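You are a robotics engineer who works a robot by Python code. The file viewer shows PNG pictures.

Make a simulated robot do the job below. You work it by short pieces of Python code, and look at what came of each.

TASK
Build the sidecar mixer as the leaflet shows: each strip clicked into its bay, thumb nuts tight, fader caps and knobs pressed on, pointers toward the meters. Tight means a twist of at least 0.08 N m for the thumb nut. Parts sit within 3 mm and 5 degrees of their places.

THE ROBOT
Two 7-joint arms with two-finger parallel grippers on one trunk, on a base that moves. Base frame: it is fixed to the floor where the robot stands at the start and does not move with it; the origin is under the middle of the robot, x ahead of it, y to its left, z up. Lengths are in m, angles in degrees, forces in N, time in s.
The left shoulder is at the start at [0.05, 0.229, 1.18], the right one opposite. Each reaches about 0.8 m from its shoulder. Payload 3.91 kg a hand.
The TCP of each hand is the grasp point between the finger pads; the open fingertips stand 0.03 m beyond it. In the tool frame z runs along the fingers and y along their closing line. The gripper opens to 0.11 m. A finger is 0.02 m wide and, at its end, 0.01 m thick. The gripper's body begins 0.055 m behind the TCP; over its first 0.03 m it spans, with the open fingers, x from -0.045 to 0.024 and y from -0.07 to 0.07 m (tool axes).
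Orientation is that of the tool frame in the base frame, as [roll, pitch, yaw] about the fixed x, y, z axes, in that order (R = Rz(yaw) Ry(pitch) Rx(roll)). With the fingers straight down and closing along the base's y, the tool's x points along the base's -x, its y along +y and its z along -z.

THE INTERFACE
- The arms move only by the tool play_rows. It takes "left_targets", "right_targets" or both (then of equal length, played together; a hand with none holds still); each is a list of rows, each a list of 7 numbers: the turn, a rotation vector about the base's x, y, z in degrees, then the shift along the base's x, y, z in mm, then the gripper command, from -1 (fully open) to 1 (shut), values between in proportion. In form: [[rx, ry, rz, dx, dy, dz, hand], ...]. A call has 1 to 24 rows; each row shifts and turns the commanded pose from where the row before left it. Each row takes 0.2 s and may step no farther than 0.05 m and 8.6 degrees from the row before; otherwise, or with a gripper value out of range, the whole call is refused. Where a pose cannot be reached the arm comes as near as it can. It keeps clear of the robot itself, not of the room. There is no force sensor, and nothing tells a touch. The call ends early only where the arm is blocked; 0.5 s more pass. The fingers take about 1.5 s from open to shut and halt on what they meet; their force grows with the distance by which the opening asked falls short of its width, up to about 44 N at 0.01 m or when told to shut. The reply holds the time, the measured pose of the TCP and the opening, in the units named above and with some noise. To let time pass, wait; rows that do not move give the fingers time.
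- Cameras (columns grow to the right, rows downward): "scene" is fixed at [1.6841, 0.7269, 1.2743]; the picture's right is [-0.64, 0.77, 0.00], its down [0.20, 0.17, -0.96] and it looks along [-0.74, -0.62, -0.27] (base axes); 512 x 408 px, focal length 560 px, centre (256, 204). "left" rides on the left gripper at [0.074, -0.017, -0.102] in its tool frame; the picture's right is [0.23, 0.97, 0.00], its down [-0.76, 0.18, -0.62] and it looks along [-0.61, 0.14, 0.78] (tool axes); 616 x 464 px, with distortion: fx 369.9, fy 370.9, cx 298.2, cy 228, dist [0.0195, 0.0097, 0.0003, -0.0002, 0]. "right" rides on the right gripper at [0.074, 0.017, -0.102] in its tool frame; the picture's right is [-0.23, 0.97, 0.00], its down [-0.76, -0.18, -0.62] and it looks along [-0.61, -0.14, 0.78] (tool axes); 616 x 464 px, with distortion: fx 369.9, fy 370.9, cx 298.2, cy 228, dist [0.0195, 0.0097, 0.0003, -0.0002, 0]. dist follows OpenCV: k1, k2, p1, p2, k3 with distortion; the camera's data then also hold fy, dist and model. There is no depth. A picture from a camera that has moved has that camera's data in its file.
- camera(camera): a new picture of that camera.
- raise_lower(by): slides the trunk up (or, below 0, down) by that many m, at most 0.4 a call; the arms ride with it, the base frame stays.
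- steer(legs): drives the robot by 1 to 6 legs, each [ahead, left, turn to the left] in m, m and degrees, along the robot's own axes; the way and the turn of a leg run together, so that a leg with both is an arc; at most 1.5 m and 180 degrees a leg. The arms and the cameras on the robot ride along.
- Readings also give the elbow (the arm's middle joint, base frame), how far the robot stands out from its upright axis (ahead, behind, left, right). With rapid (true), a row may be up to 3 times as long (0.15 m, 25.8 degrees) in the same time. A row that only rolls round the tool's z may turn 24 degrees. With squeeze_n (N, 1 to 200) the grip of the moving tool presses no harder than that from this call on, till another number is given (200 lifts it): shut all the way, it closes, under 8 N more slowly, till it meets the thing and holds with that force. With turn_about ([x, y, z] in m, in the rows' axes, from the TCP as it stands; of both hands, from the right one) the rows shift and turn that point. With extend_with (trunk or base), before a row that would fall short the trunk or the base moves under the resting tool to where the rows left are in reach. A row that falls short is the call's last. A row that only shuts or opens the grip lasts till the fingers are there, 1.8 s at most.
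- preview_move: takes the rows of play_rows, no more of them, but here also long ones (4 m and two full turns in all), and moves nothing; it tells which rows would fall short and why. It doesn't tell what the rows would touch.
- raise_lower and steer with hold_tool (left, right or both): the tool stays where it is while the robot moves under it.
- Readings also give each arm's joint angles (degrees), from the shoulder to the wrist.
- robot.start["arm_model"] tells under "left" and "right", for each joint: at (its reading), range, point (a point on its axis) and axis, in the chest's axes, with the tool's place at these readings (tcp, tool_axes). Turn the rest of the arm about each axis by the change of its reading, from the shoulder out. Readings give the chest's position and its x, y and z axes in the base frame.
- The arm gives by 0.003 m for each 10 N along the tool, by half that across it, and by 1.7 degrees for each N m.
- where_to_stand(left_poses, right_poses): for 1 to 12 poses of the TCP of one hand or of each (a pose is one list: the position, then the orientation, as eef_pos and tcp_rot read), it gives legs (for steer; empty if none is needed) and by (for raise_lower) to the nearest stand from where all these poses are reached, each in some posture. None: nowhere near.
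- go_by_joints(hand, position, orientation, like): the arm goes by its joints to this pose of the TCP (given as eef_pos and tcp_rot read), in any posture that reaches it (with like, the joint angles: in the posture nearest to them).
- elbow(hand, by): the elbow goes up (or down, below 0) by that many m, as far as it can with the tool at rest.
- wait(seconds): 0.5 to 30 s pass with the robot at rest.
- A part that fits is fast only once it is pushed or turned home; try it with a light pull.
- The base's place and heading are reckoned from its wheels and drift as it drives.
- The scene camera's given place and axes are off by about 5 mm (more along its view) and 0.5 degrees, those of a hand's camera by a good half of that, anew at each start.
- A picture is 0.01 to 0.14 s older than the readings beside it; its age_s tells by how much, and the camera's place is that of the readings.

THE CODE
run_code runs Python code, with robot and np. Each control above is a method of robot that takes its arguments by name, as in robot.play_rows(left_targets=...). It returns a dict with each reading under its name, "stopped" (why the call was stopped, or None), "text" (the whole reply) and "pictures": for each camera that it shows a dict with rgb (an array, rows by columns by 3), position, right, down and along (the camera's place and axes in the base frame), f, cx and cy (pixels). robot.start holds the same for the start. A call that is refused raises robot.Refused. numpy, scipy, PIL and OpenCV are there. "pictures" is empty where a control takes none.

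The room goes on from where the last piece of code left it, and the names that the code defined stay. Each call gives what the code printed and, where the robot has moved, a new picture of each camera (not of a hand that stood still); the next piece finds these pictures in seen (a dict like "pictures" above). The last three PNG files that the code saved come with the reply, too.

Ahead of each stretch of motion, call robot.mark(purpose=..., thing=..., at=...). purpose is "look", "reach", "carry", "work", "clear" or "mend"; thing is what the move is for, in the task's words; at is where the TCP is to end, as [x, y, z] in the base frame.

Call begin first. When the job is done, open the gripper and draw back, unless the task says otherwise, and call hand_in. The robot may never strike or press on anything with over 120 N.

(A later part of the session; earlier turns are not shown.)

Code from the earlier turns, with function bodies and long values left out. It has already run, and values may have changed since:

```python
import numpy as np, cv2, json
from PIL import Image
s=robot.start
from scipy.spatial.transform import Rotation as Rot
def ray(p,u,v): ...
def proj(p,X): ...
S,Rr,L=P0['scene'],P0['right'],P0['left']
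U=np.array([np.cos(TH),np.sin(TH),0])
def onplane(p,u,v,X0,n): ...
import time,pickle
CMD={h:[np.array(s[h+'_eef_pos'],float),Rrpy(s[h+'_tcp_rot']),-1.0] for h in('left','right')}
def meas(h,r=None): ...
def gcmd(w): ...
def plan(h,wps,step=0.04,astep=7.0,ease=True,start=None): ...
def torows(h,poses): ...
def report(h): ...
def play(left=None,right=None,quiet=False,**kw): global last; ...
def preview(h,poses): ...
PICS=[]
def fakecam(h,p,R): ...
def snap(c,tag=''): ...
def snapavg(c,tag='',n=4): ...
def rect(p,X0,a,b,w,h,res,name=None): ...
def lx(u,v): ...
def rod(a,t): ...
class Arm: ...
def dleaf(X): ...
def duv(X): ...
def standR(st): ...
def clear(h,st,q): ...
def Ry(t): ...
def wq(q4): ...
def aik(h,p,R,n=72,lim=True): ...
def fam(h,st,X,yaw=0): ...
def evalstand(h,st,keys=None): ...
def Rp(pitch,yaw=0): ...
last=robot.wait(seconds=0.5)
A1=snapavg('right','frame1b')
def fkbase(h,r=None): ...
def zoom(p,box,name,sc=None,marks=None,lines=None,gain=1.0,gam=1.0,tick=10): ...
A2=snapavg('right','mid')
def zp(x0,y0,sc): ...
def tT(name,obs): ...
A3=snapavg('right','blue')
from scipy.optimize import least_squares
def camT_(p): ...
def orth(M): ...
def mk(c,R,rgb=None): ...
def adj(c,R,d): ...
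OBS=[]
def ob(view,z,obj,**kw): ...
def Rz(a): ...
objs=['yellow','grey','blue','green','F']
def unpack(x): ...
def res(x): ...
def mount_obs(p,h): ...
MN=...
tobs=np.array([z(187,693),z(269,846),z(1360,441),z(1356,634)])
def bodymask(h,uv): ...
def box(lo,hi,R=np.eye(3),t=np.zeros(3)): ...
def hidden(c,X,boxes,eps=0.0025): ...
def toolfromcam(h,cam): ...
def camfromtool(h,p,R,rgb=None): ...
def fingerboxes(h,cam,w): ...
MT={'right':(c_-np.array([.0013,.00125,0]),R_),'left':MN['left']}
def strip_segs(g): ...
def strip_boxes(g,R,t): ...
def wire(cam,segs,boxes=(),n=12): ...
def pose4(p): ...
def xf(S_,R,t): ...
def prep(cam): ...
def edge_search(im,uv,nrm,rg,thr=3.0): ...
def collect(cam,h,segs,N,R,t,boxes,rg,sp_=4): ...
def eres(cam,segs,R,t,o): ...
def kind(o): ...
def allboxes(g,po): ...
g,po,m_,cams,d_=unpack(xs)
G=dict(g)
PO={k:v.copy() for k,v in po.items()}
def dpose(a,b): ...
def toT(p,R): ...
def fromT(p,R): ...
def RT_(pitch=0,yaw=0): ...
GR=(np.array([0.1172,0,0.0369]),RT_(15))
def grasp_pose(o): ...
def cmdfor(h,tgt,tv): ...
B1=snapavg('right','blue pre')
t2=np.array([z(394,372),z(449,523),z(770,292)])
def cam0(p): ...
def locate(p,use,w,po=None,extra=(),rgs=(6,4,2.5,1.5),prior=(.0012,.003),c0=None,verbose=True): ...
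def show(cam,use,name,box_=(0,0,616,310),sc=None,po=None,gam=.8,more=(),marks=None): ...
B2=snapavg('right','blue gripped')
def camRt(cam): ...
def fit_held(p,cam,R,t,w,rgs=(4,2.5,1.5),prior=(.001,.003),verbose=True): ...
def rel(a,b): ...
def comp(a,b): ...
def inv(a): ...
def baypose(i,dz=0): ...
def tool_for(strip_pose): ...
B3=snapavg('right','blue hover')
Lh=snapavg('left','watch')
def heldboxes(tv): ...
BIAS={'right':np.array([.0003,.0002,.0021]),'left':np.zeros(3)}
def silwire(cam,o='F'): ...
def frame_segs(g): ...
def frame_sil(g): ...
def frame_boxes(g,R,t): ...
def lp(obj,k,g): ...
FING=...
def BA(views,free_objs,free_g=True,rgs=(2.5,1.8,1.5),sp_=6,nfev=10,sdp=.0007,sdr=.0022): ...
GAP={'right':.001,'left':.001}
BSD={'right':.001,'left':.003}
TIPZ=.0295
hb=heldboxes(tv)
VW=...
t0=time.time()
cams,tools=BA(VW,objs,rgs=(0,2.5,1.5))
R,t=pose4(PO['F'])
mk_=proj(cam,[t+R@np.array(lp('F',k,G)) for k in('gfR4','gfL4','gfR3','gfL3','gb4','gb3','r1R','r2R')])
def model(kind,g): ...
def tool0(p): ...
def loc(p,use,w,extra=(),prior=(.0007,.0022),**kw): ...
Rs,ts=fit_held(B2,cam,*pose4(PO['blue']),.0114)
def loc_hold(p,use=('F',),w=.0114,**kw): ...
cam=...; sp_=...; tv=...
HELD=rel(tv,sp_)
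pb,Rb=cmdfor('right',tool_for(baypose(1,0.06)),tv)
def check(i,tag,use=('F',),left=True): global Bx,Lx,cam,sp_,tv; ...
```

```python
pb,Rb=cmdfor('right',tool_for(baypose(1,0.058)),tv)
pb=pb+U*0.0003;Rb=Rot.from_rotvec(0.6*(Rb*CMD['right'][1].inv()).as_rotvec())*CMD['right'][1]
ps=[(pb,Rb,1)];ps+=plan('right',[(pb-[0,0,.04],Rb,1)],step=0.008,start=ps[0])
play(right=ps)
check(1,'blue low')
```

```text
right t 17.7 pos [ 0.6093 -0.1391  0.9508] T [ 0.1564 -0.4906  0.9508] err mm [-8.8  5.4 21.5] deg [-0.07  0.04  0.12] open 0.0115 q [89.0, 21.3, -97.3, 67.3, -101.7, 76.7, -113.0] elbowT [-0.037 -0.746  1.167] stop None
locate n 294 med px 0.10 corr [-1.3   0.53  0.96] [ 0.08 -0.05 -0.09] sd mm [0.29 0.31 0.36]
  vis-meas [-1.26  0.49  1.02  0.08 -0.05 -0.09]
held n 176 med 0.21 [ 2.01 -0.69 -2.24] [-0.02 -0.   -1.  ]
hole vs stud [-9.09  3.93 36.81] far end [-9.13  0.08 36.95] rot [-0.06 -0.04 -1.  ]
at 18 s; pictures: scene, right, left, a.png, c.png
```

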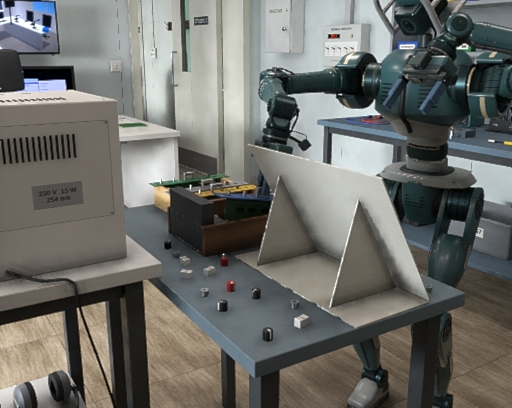

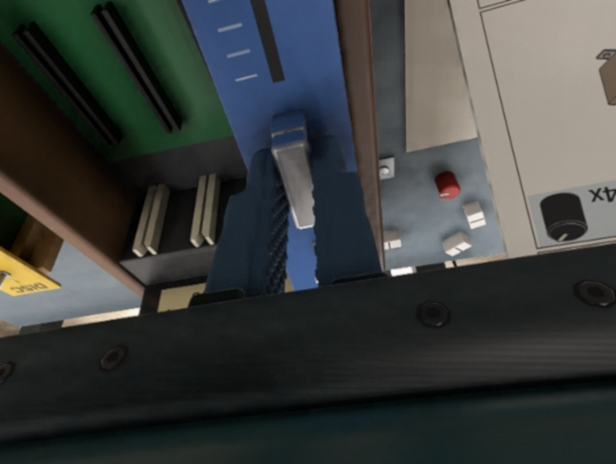

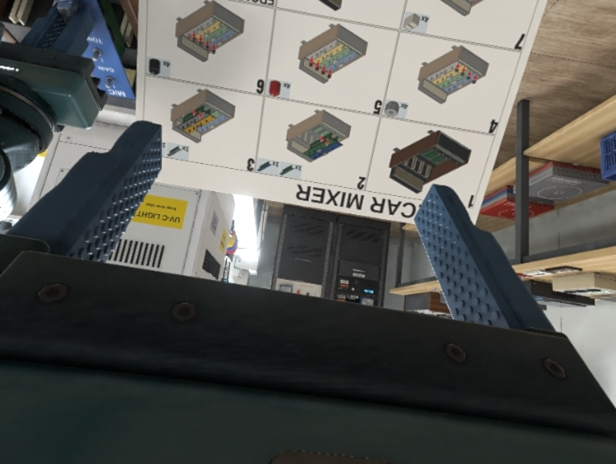

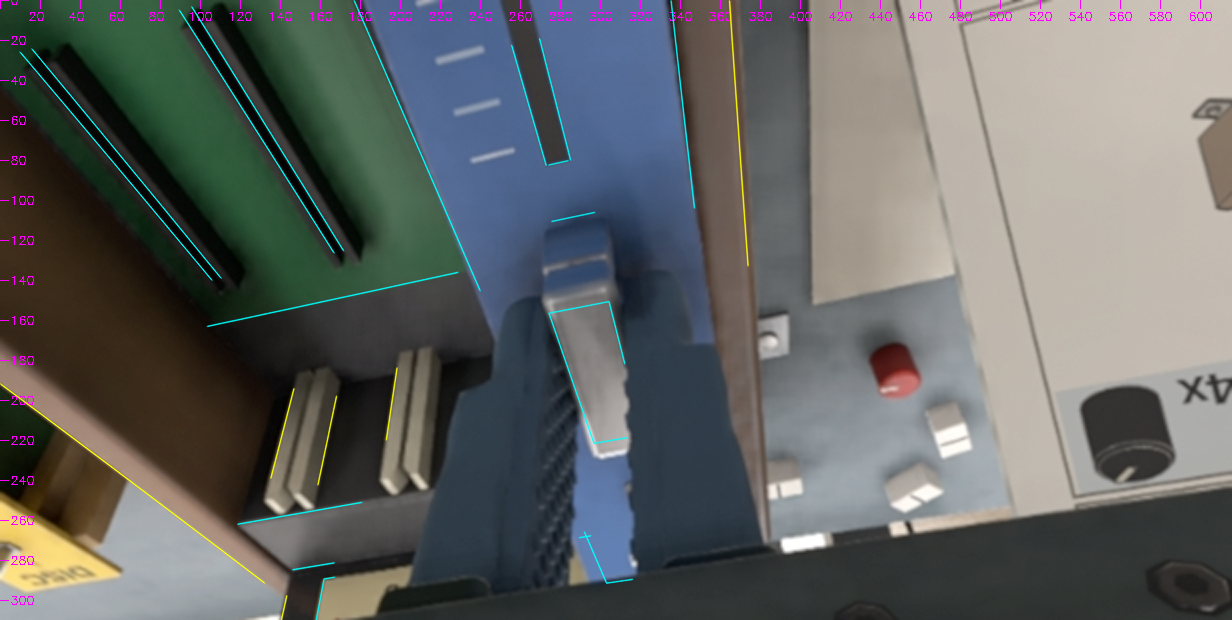

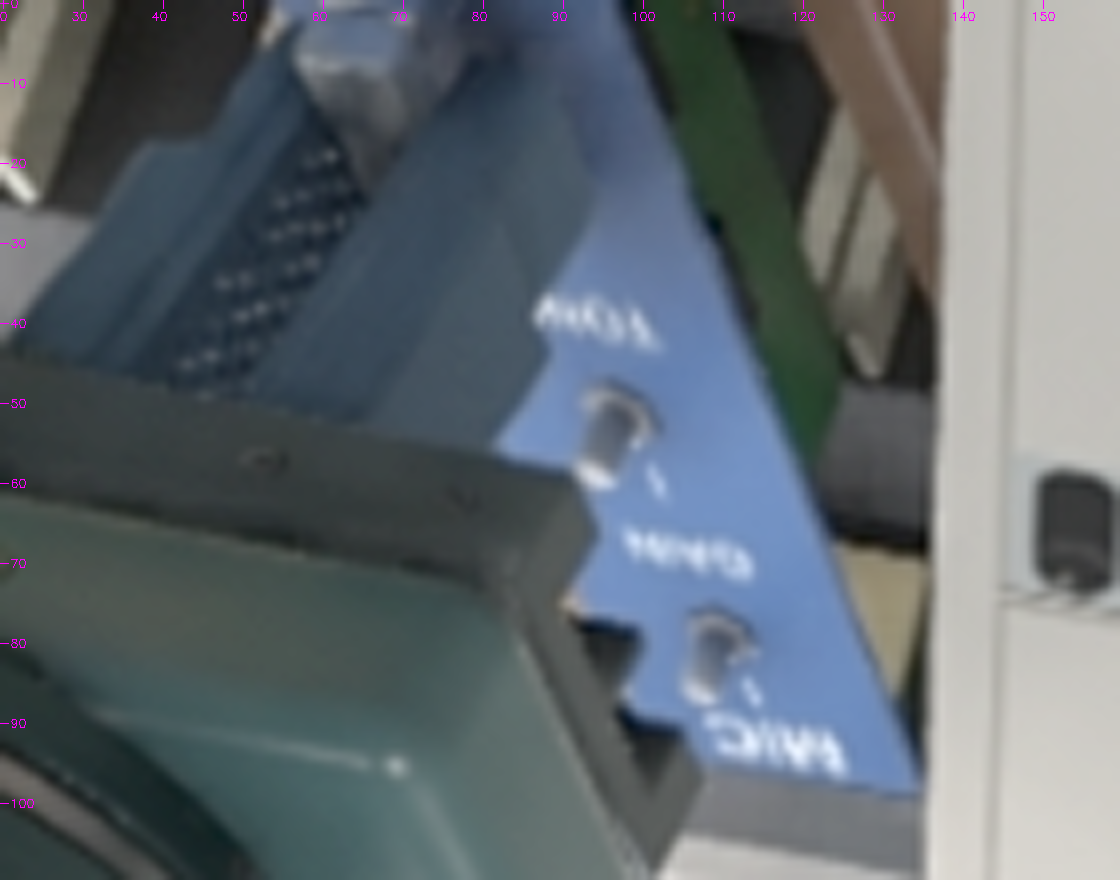

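```python
print(last['text'])
B5=Bx;L5=Lx
Sx=snapavg('scene','tilt',6);zoom(Sx,(150,120,300,270),'a.png',sc=7,gam=.7)
zoom(B5,(200,0,400,300),'b.png',sc=4,gam=.7)
L4=[p for p in PICS if p['cam']=='left'][-2];L3=Lh
a=np.hstack([zoom(q,(90,15,145,85),None,sc=9,gam=.55,gain=1.3) for q in(L3,L4,L5)]);Image.fromarray(a).save('c.png')
```

```text
time: 17.7
left_eef_pos: [0.4773, 0.1735, 1.1656]
left_tcp_rot: [179.9, 38.5, 156.5]
left_opening: 0.11
left_joint angles: [109.8, 55.6, -86.5, 116.9, -95.3, 72.9, -138.6]
left_elbow: [0.233, 0.4725, 1.2426]
right_eef_pos: [0.6093, -0.1391, 0.9508]
right_tcp_rot: [-179.8, 15.1, 161.5]
right_opening: 0.0115
right_joint angles: [89.0, 21.3, -97.3, 67.3, -101.7, 76.7, -113.0]
right_elbow: [0.3475, -0.3236, 1.1674]
right joints allow a turn about the tool's z of: [290.0, -50.0]
trunk travel left (down, up): [-0.396, 0.107]
robot x, y, heading: [0.0005, 0.0027, 0.1]
stands out: [0.641, 0.295, 0.536, 0.389]
chest position: [-0.0057, 0.0014, 1.1757]
chest axes: [[1.0, -0.0001, 0.0064], [0.0001, 1.0, -0.001], [-0.0064, 0.001, 1.0]]
at 18 s; pictures: a.png, b.png, c.png
```

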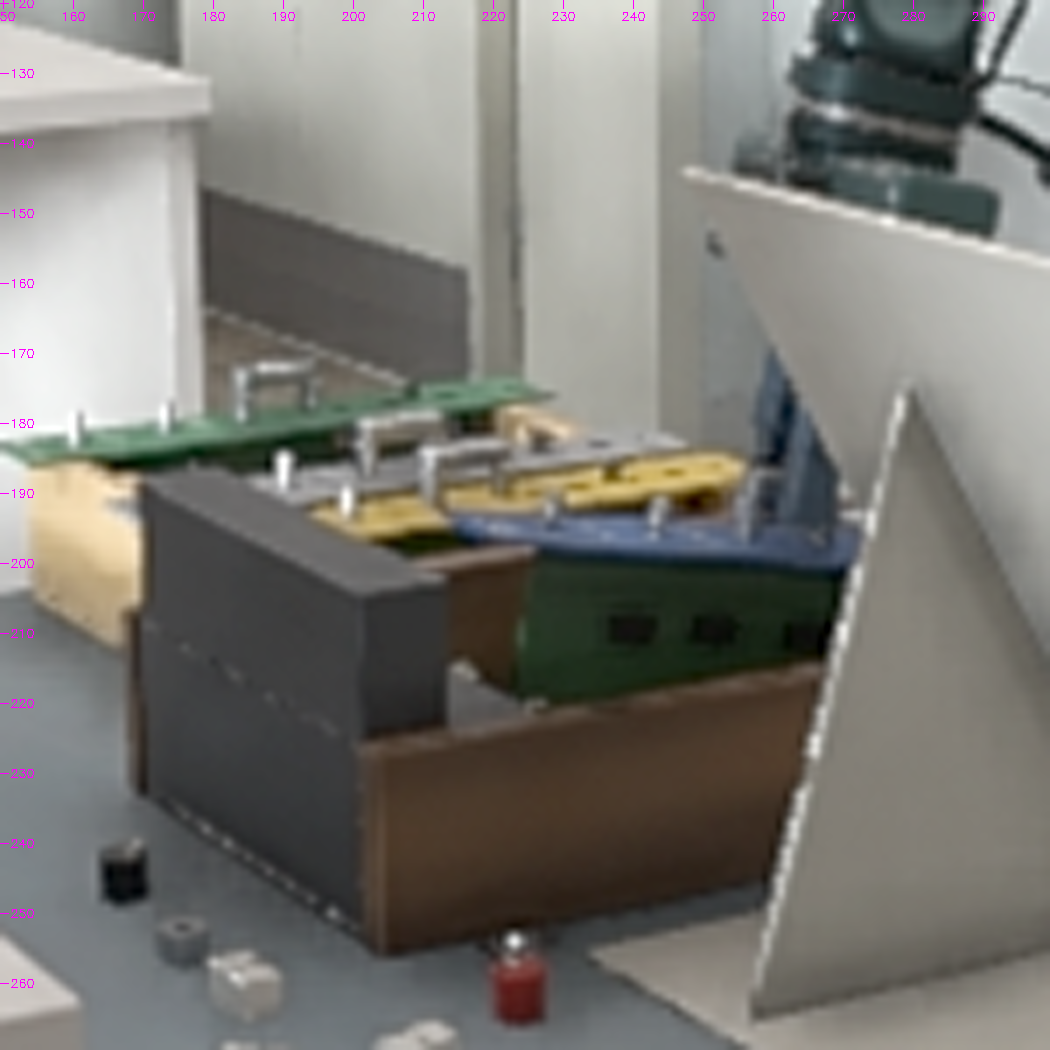

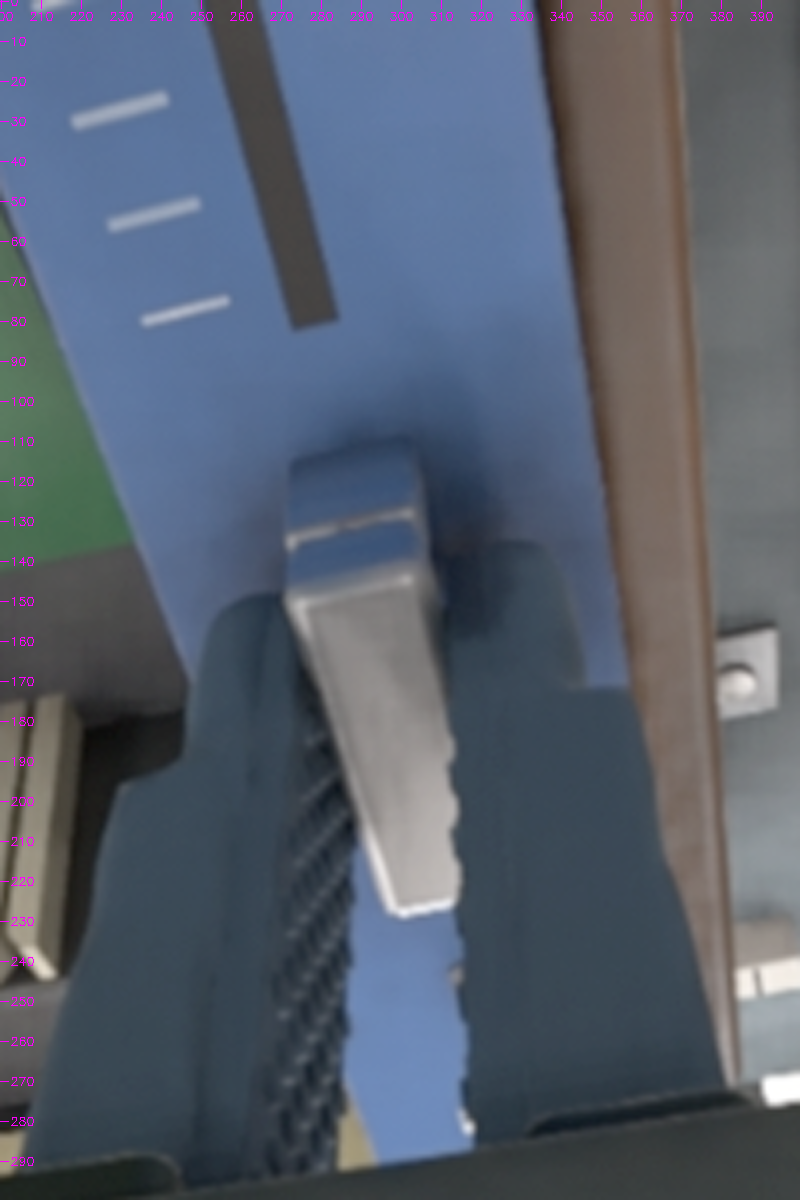

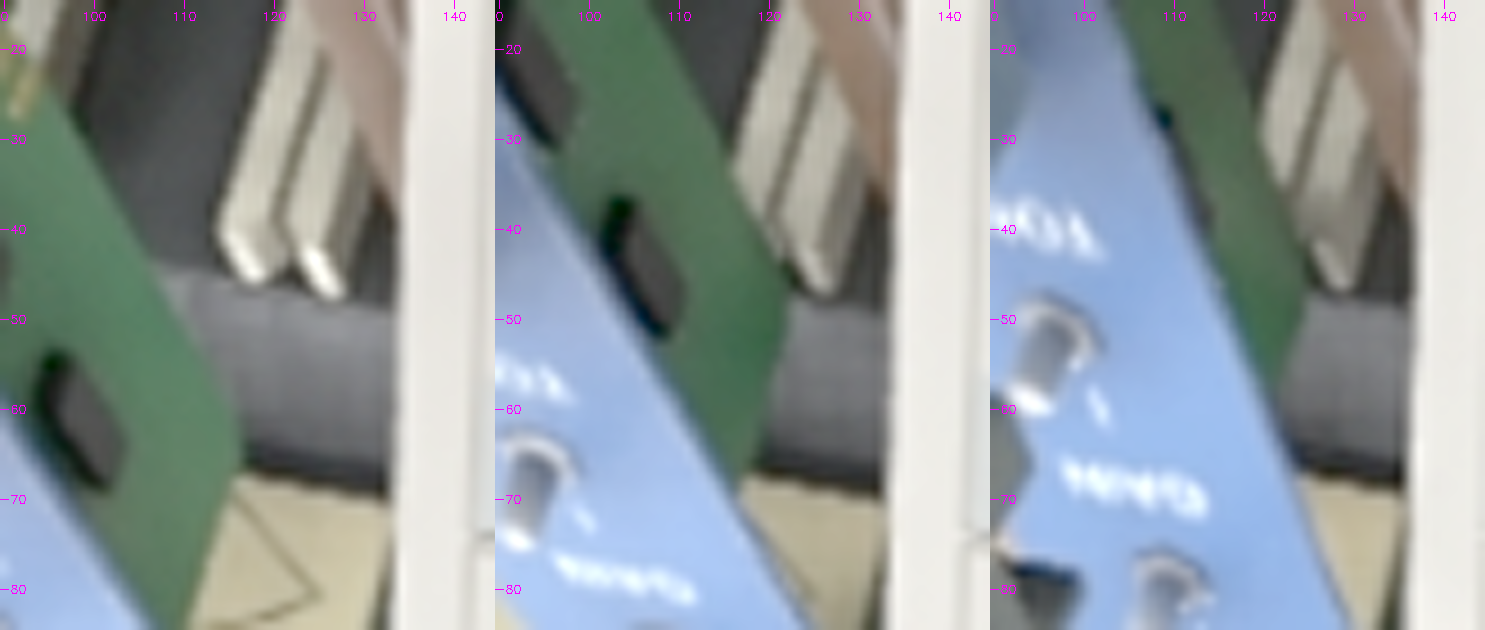

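```python
pm,Rm=meas('right')
robot.mark(purpose='mend',thing='blue MIC strip (tipped in the grip)',at=list(pm))
play(right=plan('right',[(pm+[0,0,.001],CMD['right'][1],1)],step=0.008))
B6=snapavg('right','relieved');L6=snapavg('left','watch')
print(last['text'])
# held pose with free pitch
cam,tv=loc(B6,['F'],.0114,extra=heldboxes(tool0(B6)),rgs=(4,2.5,1.5))
t,R=comp(tv,HELD);piv=np.array([.1216,0,.0205])
for ang in(10,13,16):
    R2=R@Ry(np.radians(-ang));t2_=t+R@piv-R2@piv
    R3,t3=fit_held(B6,cam,R2,t2_,.0114,rgs=(6,4,2.5,1.5),prior=(.002,.03));r_=rel(baypose(1),(t3,R3));print(ang,r_[0]*1000,np.degrees(Rot.from_matrix(r_[1]).as_rotvec()))
show(cam,['F'],'a.png',(100,0,420,310),4,more=wire(cam,xf(strip_segs(G),R3,t3),fingerboxes('right',cam,.015),30)+silwire(cam))
zoom(L6,(0,0,170,160),'c.png',sc=7,gam=.6)
```

```text
right t 19.0 pos [ 0.6096 -0.1395  0.9508] T [ 0.1568 -0.4909  0.9508] err mm [ 0.3 -0.4 -1. ] deg [0.02 0.01 0.15] open 0.0115 q [89.6, 22.3, -97.3, 69.5, -101.9, 77.0, -111.9] elbowT [-0.039 -0.75   1.172] stop None
time: 19.0
left_eef_pos: [0.483, 0.172, 1.1645]
left_tcp_rot: [-179.9, 38.2, 156.5]
left_opening: 0.11
left_joint angles: [109.9, 55.5, -86.4, 116.8, -95.1, 73.0, -138.7]
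left_elbow: [0.233, 0.4725, 1.2426]
right_eef_pos: [0.6096, -0.1395, 0.9508]
right_tcp_rot: [-179.9, 15.1, 161.5]
right_opening: 0.0115
right_joint angles: [89.6, 22.3, -97.3, 69.5, -101.9, 77.0, -111.9]
right_elbow: [0.3445, -0.3274, 1.1717]
right joints allow a turn about the tool's z of: [290.0, -60.0]
trunk travel left (down, up): [-0.396, 0.107]
robot x, y, heading: [0.0008, 0.0027, 0.1]
stands out: [0.64, 0.295, 0.534, 0.395]
chest position: [-0.0002, -0.0004, 1.1764]
chest axes: [[1.0, 0.0002, -0.0002], [-0.0002, 1.0, 0.0], [0.0002, 0.0, 1.0]]
locate n 297 med px 0.10 corr [-1.18  0.42  0.79] [ 0.09 -0.03 -0.09] sd mm [0.25 0.3  0.35]
  vis-meas [-1.17  0.41  0.8   0.09 -0.03 -0.09]
held n 199 med 0.14 [-1.3  -0.14  2.46] [-0.62 -0.27 -0.03]
10 [-6.7394  1.9218 19.7409] [ -0.532  -10.2816  -0.0637]
held n 199 med 0.14 [-1.19 -0.14  2.62] [-0.62  2.7  -0.01]
13 [-6.7218  1.913  19.6852] [ -0.5321 -10.3141  -0.0587]
held n 199 med 0.14 [-1.08 -0.14  2.76] [-0.62  5.7   0.  ]
16 [-6.7254  1.9149 19.6956] [ -0.5323 -10.3085  -0.0598]
at 19 s; pictures: scene, left, a.png, c.png
```

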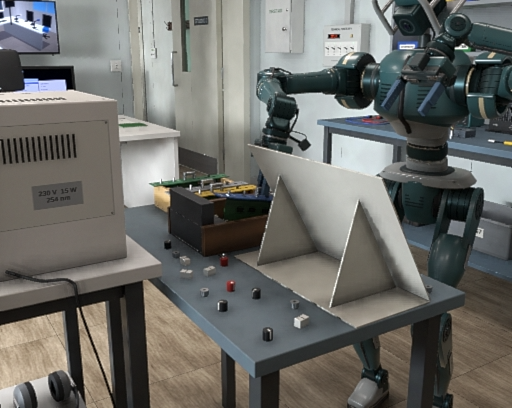

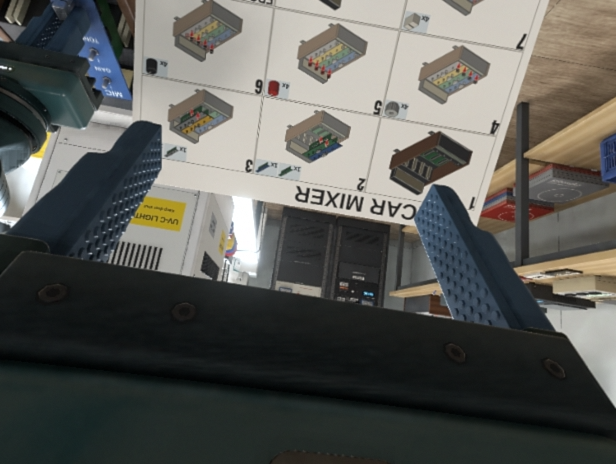

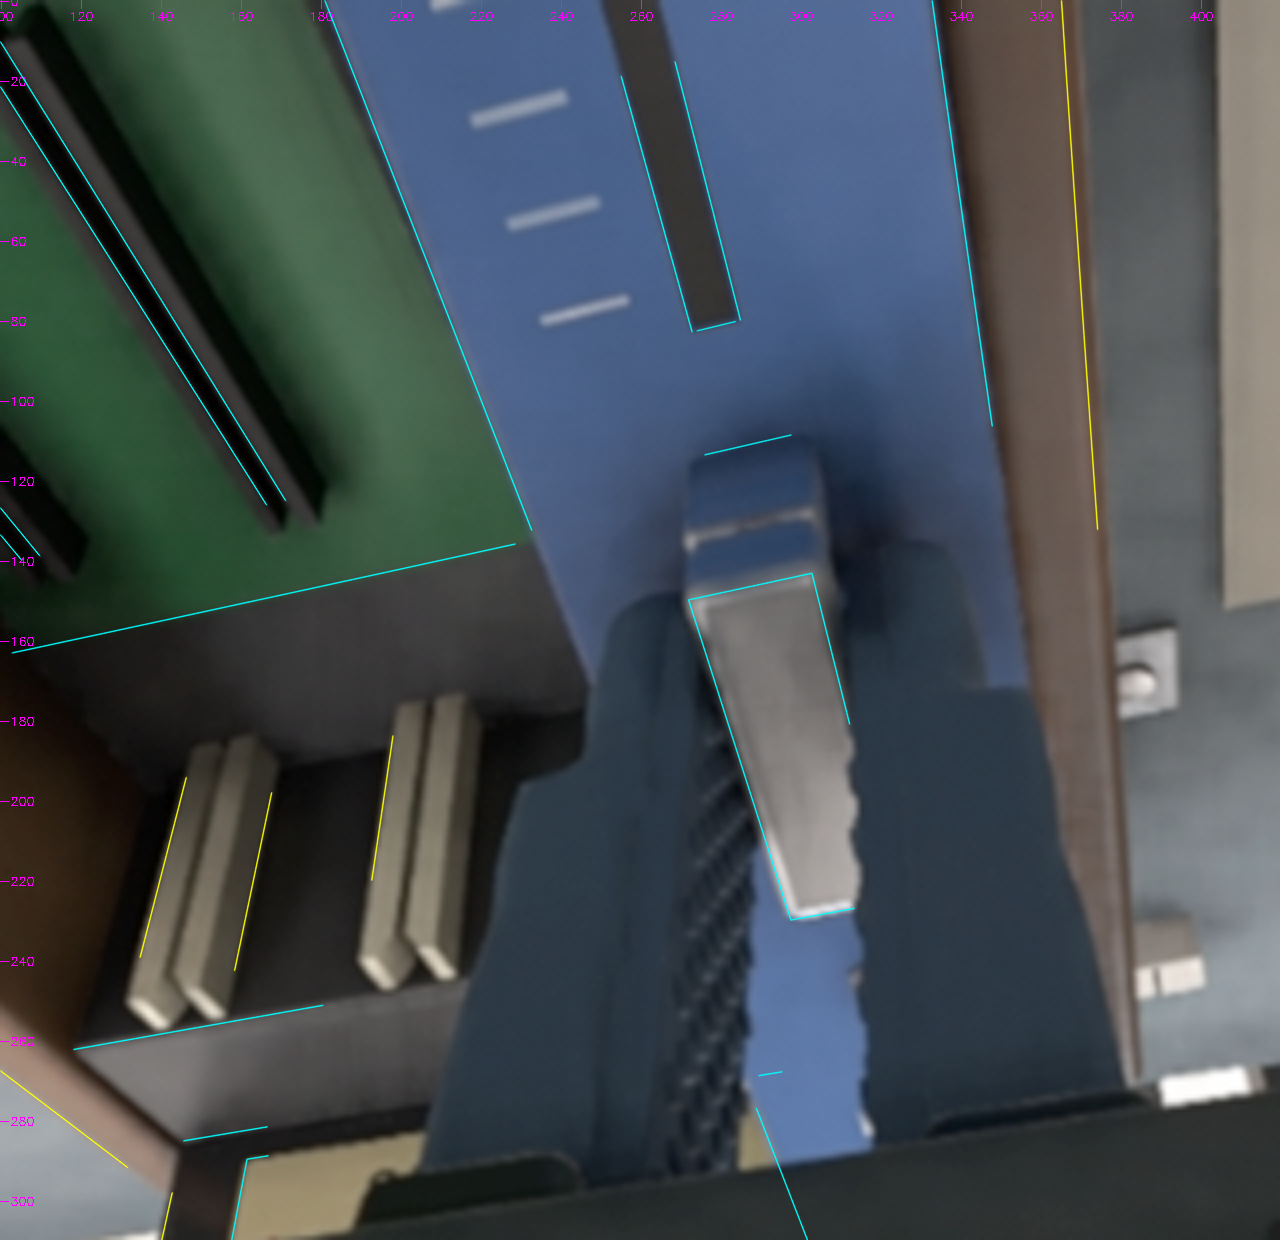

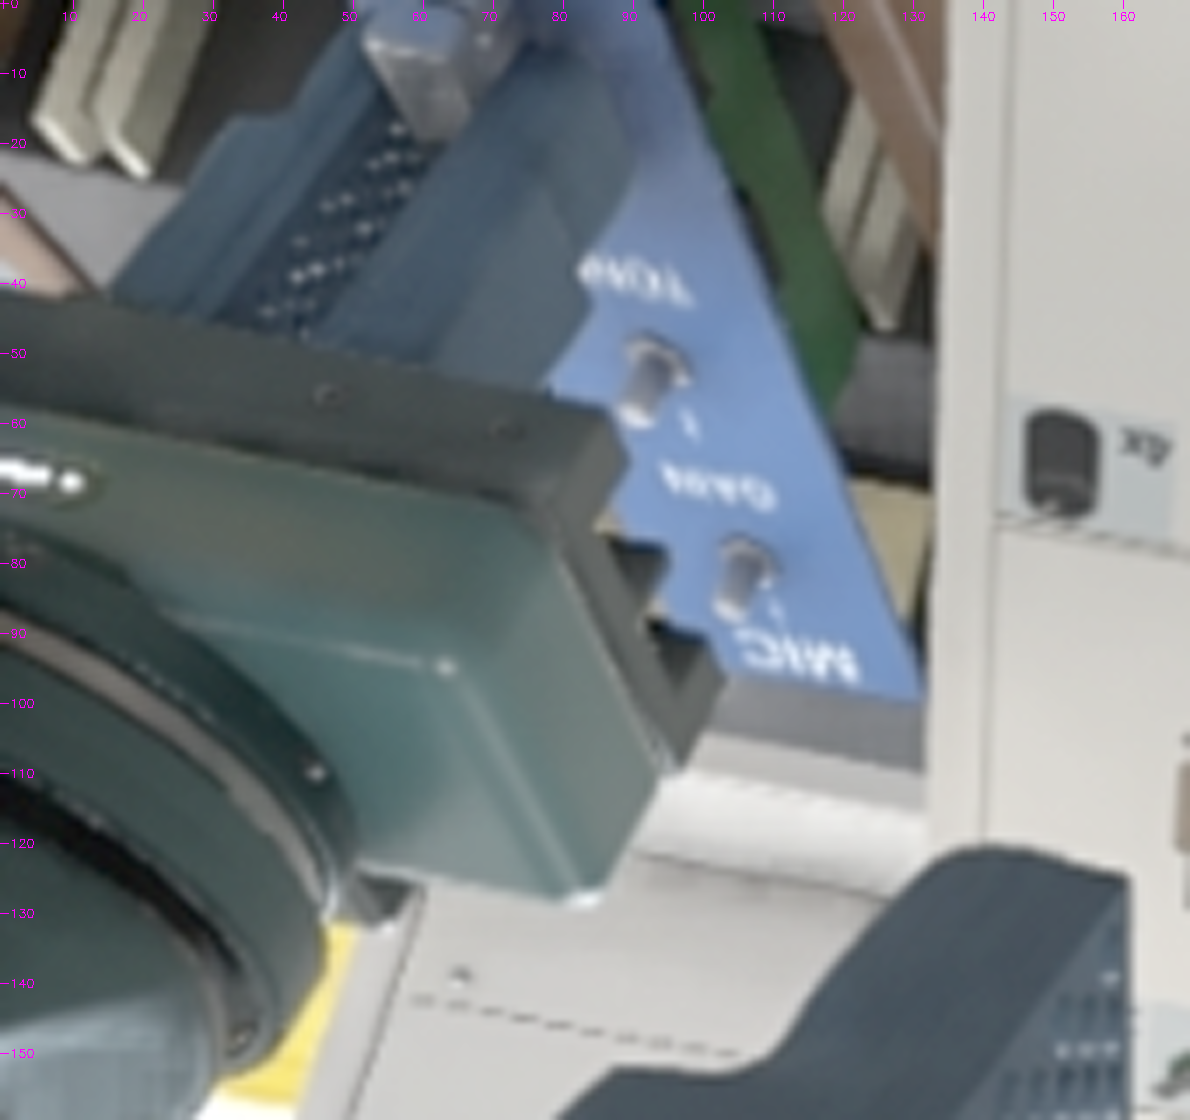

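```python
sp6=(t3,R3);tv6=tv;HELD6=rel(tv,sp6)
# left camera against the frame, from hand-picked points and the strip
z6=zp(0,0,7)
Rf,tf=pose4(PO['F'])
pts=[(tf+Rf@np.array(lp('F','gfR3',G)),z6(62,140)),(tf+Rf@np.array(lp('F','gfL3',G)),z6(125,152)),(tf+Rf@np.array(lp('F','gfL1',G)),z6(878,308)),
     (t3+R3@[G['t1'],0,G['tz']],z6(636,416)),(t3+R3@[G['t2'],0,G['tz']],z6(731,606)),(t3+R3@[G['xf'],G['w'],0],z6(922,698))]
c0=camRt(camfromtool('left',*tool0(L6)))
def pnp(c0,pts,prior=(.003,.005)):
    f=lambda x:np.r_[(proj(mk(*adj(*c0,x)),[p[0] for p in pts])-np.array([p[1] for p in pts])).ravel()/.4,x/np.repeat(prior,3)]
    so=least_squares(f,np.zeros(6),x_scale=.001);print('pnp',(so.x[:3]*1000).round(1),np.degrees(so.x[3:]).round(2),(so.fun[:-6]*.4).round(1));return adj(*c0,so.x)
cl=mk(*pnp(c0,pts),L6['rgb'])
for nm,q in(('card bottom a',z6(765,60)),('card bottom b',z6(842,275)),('corner',z6(858,325)),('far edge',z6(838,400))):
    X=onplane(cl,*q,t3+R3@[0,.0008,0],R3[:,1]);print(nm,(R3.T@(X-t3)*1000).round(1))
for nm,q in(('body near',z6(630,462)),('body far',z6(727,680))):
    X=onplane(cl,*q,tv6[0]+tv6[1]@[0,0,-.055],tv6[1][:,2]);print(nm,(tv6[1].T@(X-tv6[0])*1000).round(1))
# leaflet's right edge, from the right camera and the left camera
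def edgeplane(cam,a,b): o,d1=ray(cam,*a);_,d2=ray(cam,*b);n=np.cross(d1,d2);return o,n/np.linalg.norm(n)
o2,n2=edgeplane(cl,z6(950,5),z6(915,1000))
o1,n1=edgeplane(cam,(449,0),(507,255));dl=np.cross(n1,n2);dl/=np.linalg.norm(dl)
for zz in(.85,.95,1.0):
    print(np.linalg.solve(np.array([n1,n2,[0,0,1]]),[n1@o1,n2@o2,zz]))
card=np.array([[.0167,0,-.002],[.0167,0,-.062],[.2206,0,-.062],[.2206,0,-.002]])
zoom(cl,(60,0,150,110),'c.png',sc=10,gam=.55,gain=1.3,lines=[proj(cl,xf(card[1:],R3,t3))]+wire(cl,xf(frame_segs(G),Rf,tf)),marks=proj(cl,[p[0] for p in pts]))
```

```text
pnp [-89.3 -34.   49.8] [-1.85  5.61  4.28] [ 6.1 -0.7  9.  -0.2 -7.7 -6.7 -4.8 -1.2 -4.4  3.8  0.2  4.3]
card bottom a [189.3   0.8 -74.4]
card bottom b [231.7   0.8 -78.1]
corner [242.2   0.8 -78.2]
far edge [241.5   0.8 -60. ]
body near [ 15.3  42.1 -55. ]
body far [-13.7  43.6 -55. ]
[ 0.1091 -0.428   0.85  ]
[ 0.1563 -0.4317  0.95  ]
[ 0.18   -0.4335  1.    ]
at 19 s; pictures: c.png
```

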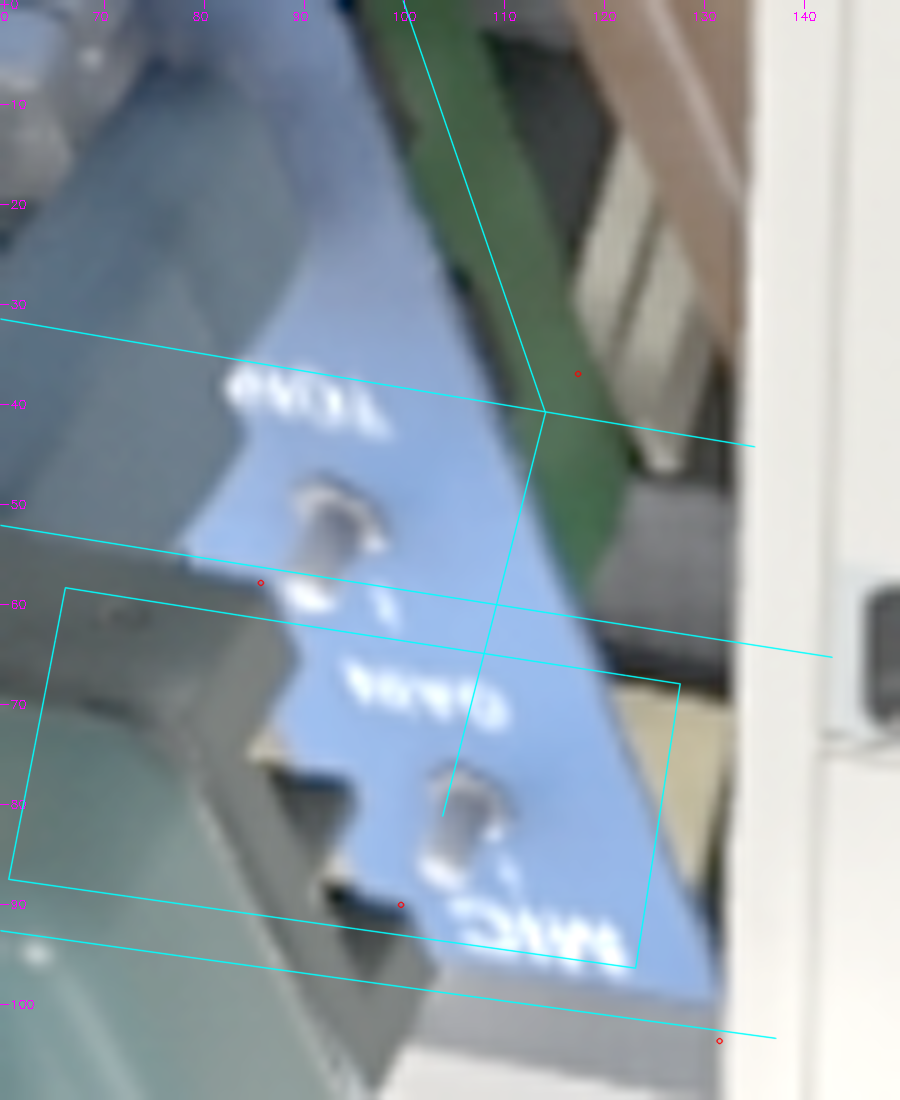

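```python
pts[0]=(tf+Rf@np.array(lp('F','gfR4',G)),z6(62,140));pts[1]=(tf+Rf@np.array(lp('F','gfL4',G)),z6(125,152))
cl=mk(*pnp(c0,pts),L6['rgb'])
z7=zp(60,0,10)
for nm,q in(('card bottom a',z7(487,40)),('card bottom b',z7(612,410)),('corner',z7(626,470)),('far edge',z7(598,575))):
    X=onplane(cl,*q,t3+R3@[0,.0008,0],R3[:,1]);print(nm,(R3.T@(X-t3)*1000).round(1))
for nm,q in(('body near',z6(630,462)),('body far',z6(727,680))):
    X=onplane(cl,*q,tv6[0]+tv6[1]@[0,0,-.055],tv6[1][:,2]);print(nm,(tv6[1].T@(X-tv6[0])*1000).round(1))
o2,n2=edgeplane(cl,z6(950,5),z6(915,1000))
for zz in(.85,.95,1.0):
    print(np.linalg.solve(np.array([n1,n2,[0,0,1]]),[n1@o1,n2@o2,zz]))
zoom(cl,(60,0,150,110),'c.png',sc=10,gam=.55,gain=1.3,lines=[proj(cl,xf(card[1:],R3,t3))]+wire(cl,xf(frame_segs(G),Rf,tf)),marks=proj(cl,[p[0] for p in pts]))
```

```text
pnp [-0.   0.1 -5.9] [ 0.1  -0.04 -0.07] [-0.2 -0.1  0.1  0.1  0.   0.  -0.3 -0.3 -0.5  0.1  0.9  0.3]
card bottom a [161.    0.8 -65.2]
card bottom b [210.7   0.8 -62.1]
corner [218.5   0.8 -60.1]
far edge [221.8   0.8 -44. ]
body near [ 14.3  53.5 -55. ]
body far [-22.   53.8 -55. ]
[ 0.1188 -0.4252  0.85  ]
[ 0.176  -0.4259  0.95  ]
[ 0.2046 -0.4262  1.    ]
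at 19 s; pictures: c.png
```

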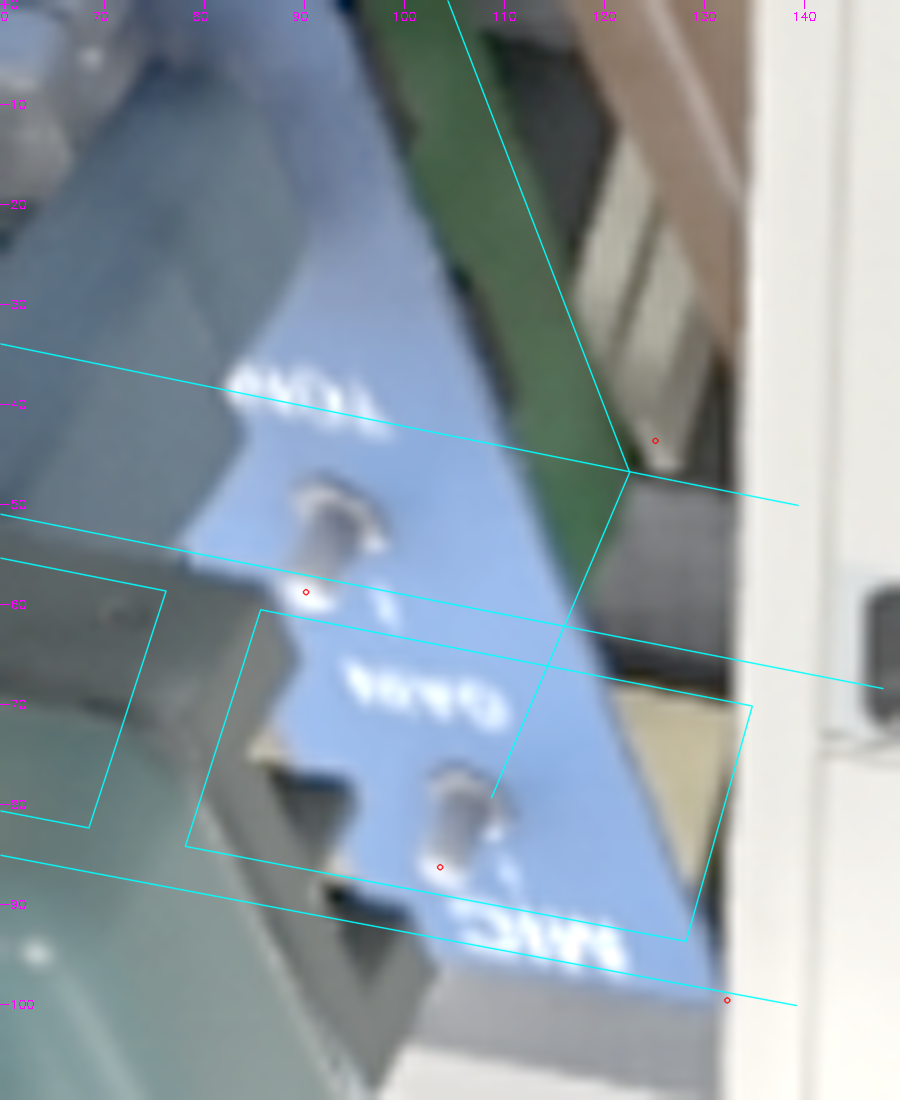

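```python
HELD0=HELD
cam3,tv3,sp3=loc_hold(B3,['F'],rgs=(4,2.5,1.5),verbose=False)
zc=zp(0,0,6);t_,R_=sp3
pts=[(tf+Rf@np.array(lp('F','gfR4',G)),zc(55,127)),(tf+Rf@np.array(lp('F','gfL4',G)),zc(110,139)),(tf+Rf@np.array(lp('F','gfR1',G)),zc(703,262)),(tf+Rf@np.array(lp('F','gfL1',G)),zc(755,272)),
     (t_+R_@[G['t1'],0,G['tz']],zc(503,560)),(t_+R_@[G['t2'],0,G['tz']],zc(599,680)),(t_+R_@[G['xf'],G['w'],0],zc(770,716)),(t_+R_@[G['s1'],0,0],zc(279,180))]
cl3=mk(*pnp(c0,pts),L3['rgb'])
z8=zp(90,15,9)
for q in((60,70),(150,250),(226,390),(246,470),(215,555),(190,625)):
    X=onplane(cl3,*z8(*q),t_+R_@[0,.0008,0],R_[:,1]);print(q,(R_.T@(X-t_)*1000).round(1))
zoom(cl3,(70,0,150,100),'c.png',sc=11,gam=.55,gain=1.3,lines=[proj(cl3,xf(card[1:],R_,t_))],marks=proj(cl3,[p[0] for p in pts]))
# the card of the yellow strip in the rack
Ry_,ty_=pose4(PO['yellow']);cA=A1['fit']
zoom(cA,(50,70,220,280),'b.png',sc=5,gam=.5,gain=1.3,lines=[proj(cA,xf(card,Ry_,ty_))])
```

```text
held n 187 med 0.16 [ 0.03 -0.01 -0.03] [ 0.01 -0.02 -0.  ]
pnp [ 1.   1.4 -5.8] [ 0.34 -0.11 -0.06] [ 0.  -0.   0.1 -0.1 -0.2 -0.3 -0.3 -0.3 -0.2  0.2 -0.3 -0.1  0.8  0.8  0.1 -0. ]
(60, 70) [155.1   0.8 -69.2]
(150, 250) [184.6   0.8 -66.8]
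(226, 390) [212.    0.8 -65.9]
(246, 470) [223.1   0.8 -60.6]
(215, 555) [221.8   0.8 -44.8]
(190, 625) [220.9   0.8 -32.1]
at 19 s; pictures: c.png, b.png
```

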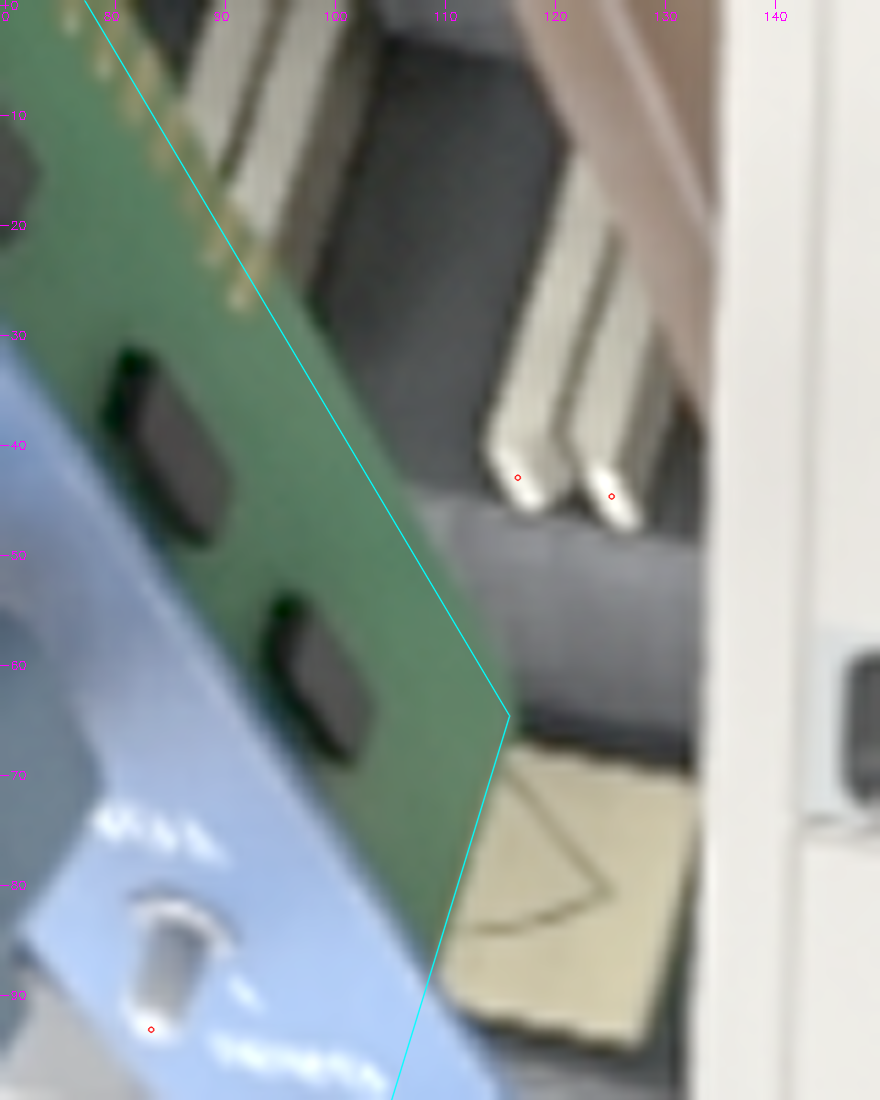

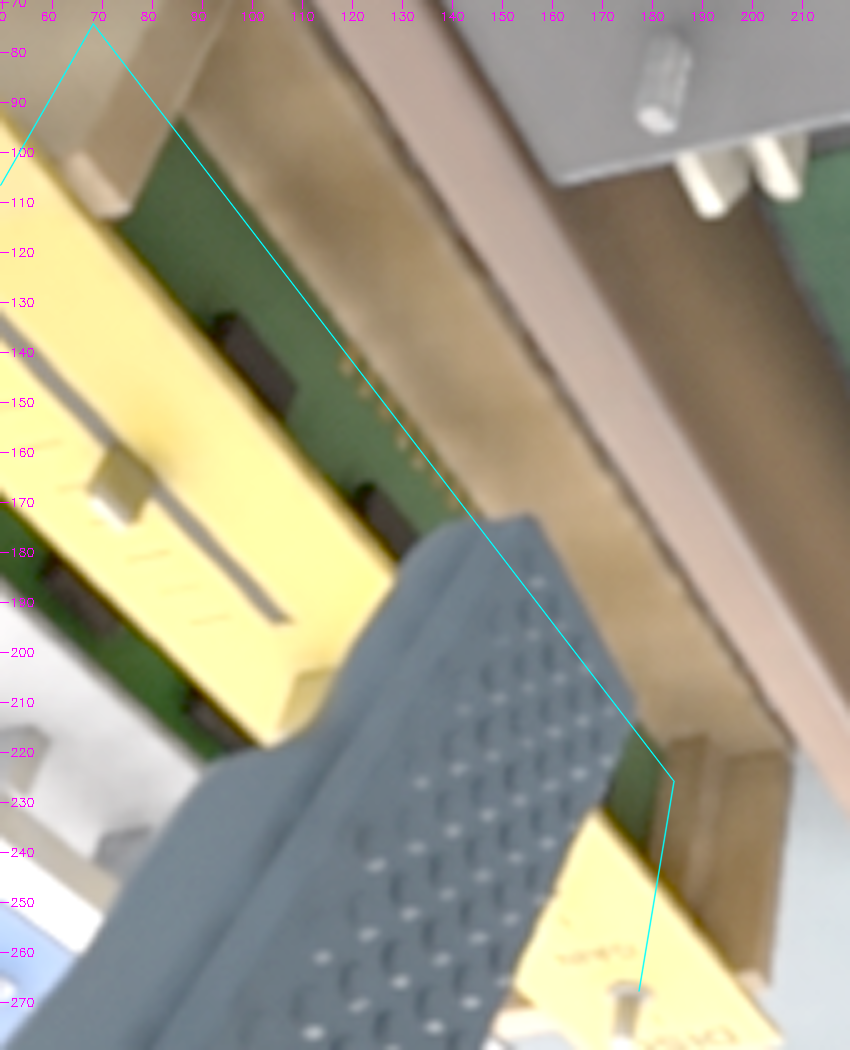

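```python
HELD=HELD6
def tiltpose(i,th,d,clr=0.0006,y=0.0,xe=0.0167,roll=0):
    """strip with its near edge clr from the near rail, tipped nose-up by th, its card d deep there"""
    R=Ry(np.radians(-th))@rod(np.array([1.,0,0]),np.radians(roll));t=np.array([G['r0']+clr,y,0])-R@np.array([xe,0,-.062+d])
    Rf,tf=pose4(PO['F']);return tf+Rf@(t+[0,(2.5-i)*G['pitch'],0]),Rf@R
print(dpose(tiltpose(1,10.3,.037,0,.0016,roll=-.5),sp6))
def topose(sp,tv,g=1): pb,Rb=cmdfor('right',tool_for(sp),tv);return (pb,Rb,g)
# take the order itself as the start, so that the present 1 mm of sag is not added
ps=[topose(tiltpose(1,th,d,c,y,roll=ro),tv6) for th,d,c,y,ro in((9.9,.0345,.0001,.0015,-.45),(8.5,.028,.0003,.0012,-.35),(6.8,.0215,.0005,.0008,-.25),(5.2,.016,.0006,.0005,-.15),(4.2,.0125,.0006,.0003,-.1))]
print(np.array(torows('right',ps)).round(1))
play(right=ps)
def loc_hold(p,use=('F',),w=.0114,free=True,**kw):
    cam,tv=loc(p,use,w,extra=heldboxes(tool0(p)),**kw)
    t,R=comp(tv,HELD);R,t=fit_held(p,cam,R,t,w,rgs=(5,3,2,1.5),prior=(.001,.02) if free else (.001,.003));return cam,tv,(t,R)
check(1,'blue tilt4');print('want',dpose(sp_,tiltpose(1,4.2,.0125,.0006,.0003)))
```

```text
[ 0.   -0.1  -0.09  0.03  0.01  0.02]
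[[ 0.2  0.4  0.   0.2 -0.3  1.7  1. ]
 [ 0.5  1.3  0.   1.  -0.7  4.2  1. ]
 [ 0.6  1.6  0.   1.7 -1.1  3.7  1. ]
 [ 0.6  1.5  0.   1.8 -1.1  2.9  1. ]
 [ 0.4  0.9  0.   1.2 -0.7  1.8  1. ]]
right t 20.3 pos [ 0.6149 -0.1432  0.9669] T [ 0.1629 -0.4928  0.9669] err mm [-0.3 -0.2  0.7] deg [ 0.15 -0.04 -0.1 ] open 0.0115 q [89.9, 20.2, -94.7, 61.5, -95.6, 81.0, -119.1] elbowT [-0.039 -0.741  1.174] stop None
locate n 273 med px 0.09 corr [ 0.16  0.22 -1.01] [ 0.06 -0.05 -0.05] sd mm [0.29 0.57 0.36]
  vis-meas [ 0.22  0.24 -0.96  0.06 -0.05 -0.05]
held n 200 med 0.13 [-0.02  0.05 -0.13] [ 0.14 -0.25 -0.02]
hole vs stud [-4.57  0.87 45.4 ] far end [-5.24 -0.01 62.58] rot [ 0.12 -4.48 -0.22]
want [ 0.95  0.55 -0.74  0.13 -0.28 -0.22]
at 20 s; pictures: scene, right, a.png, c.png
```

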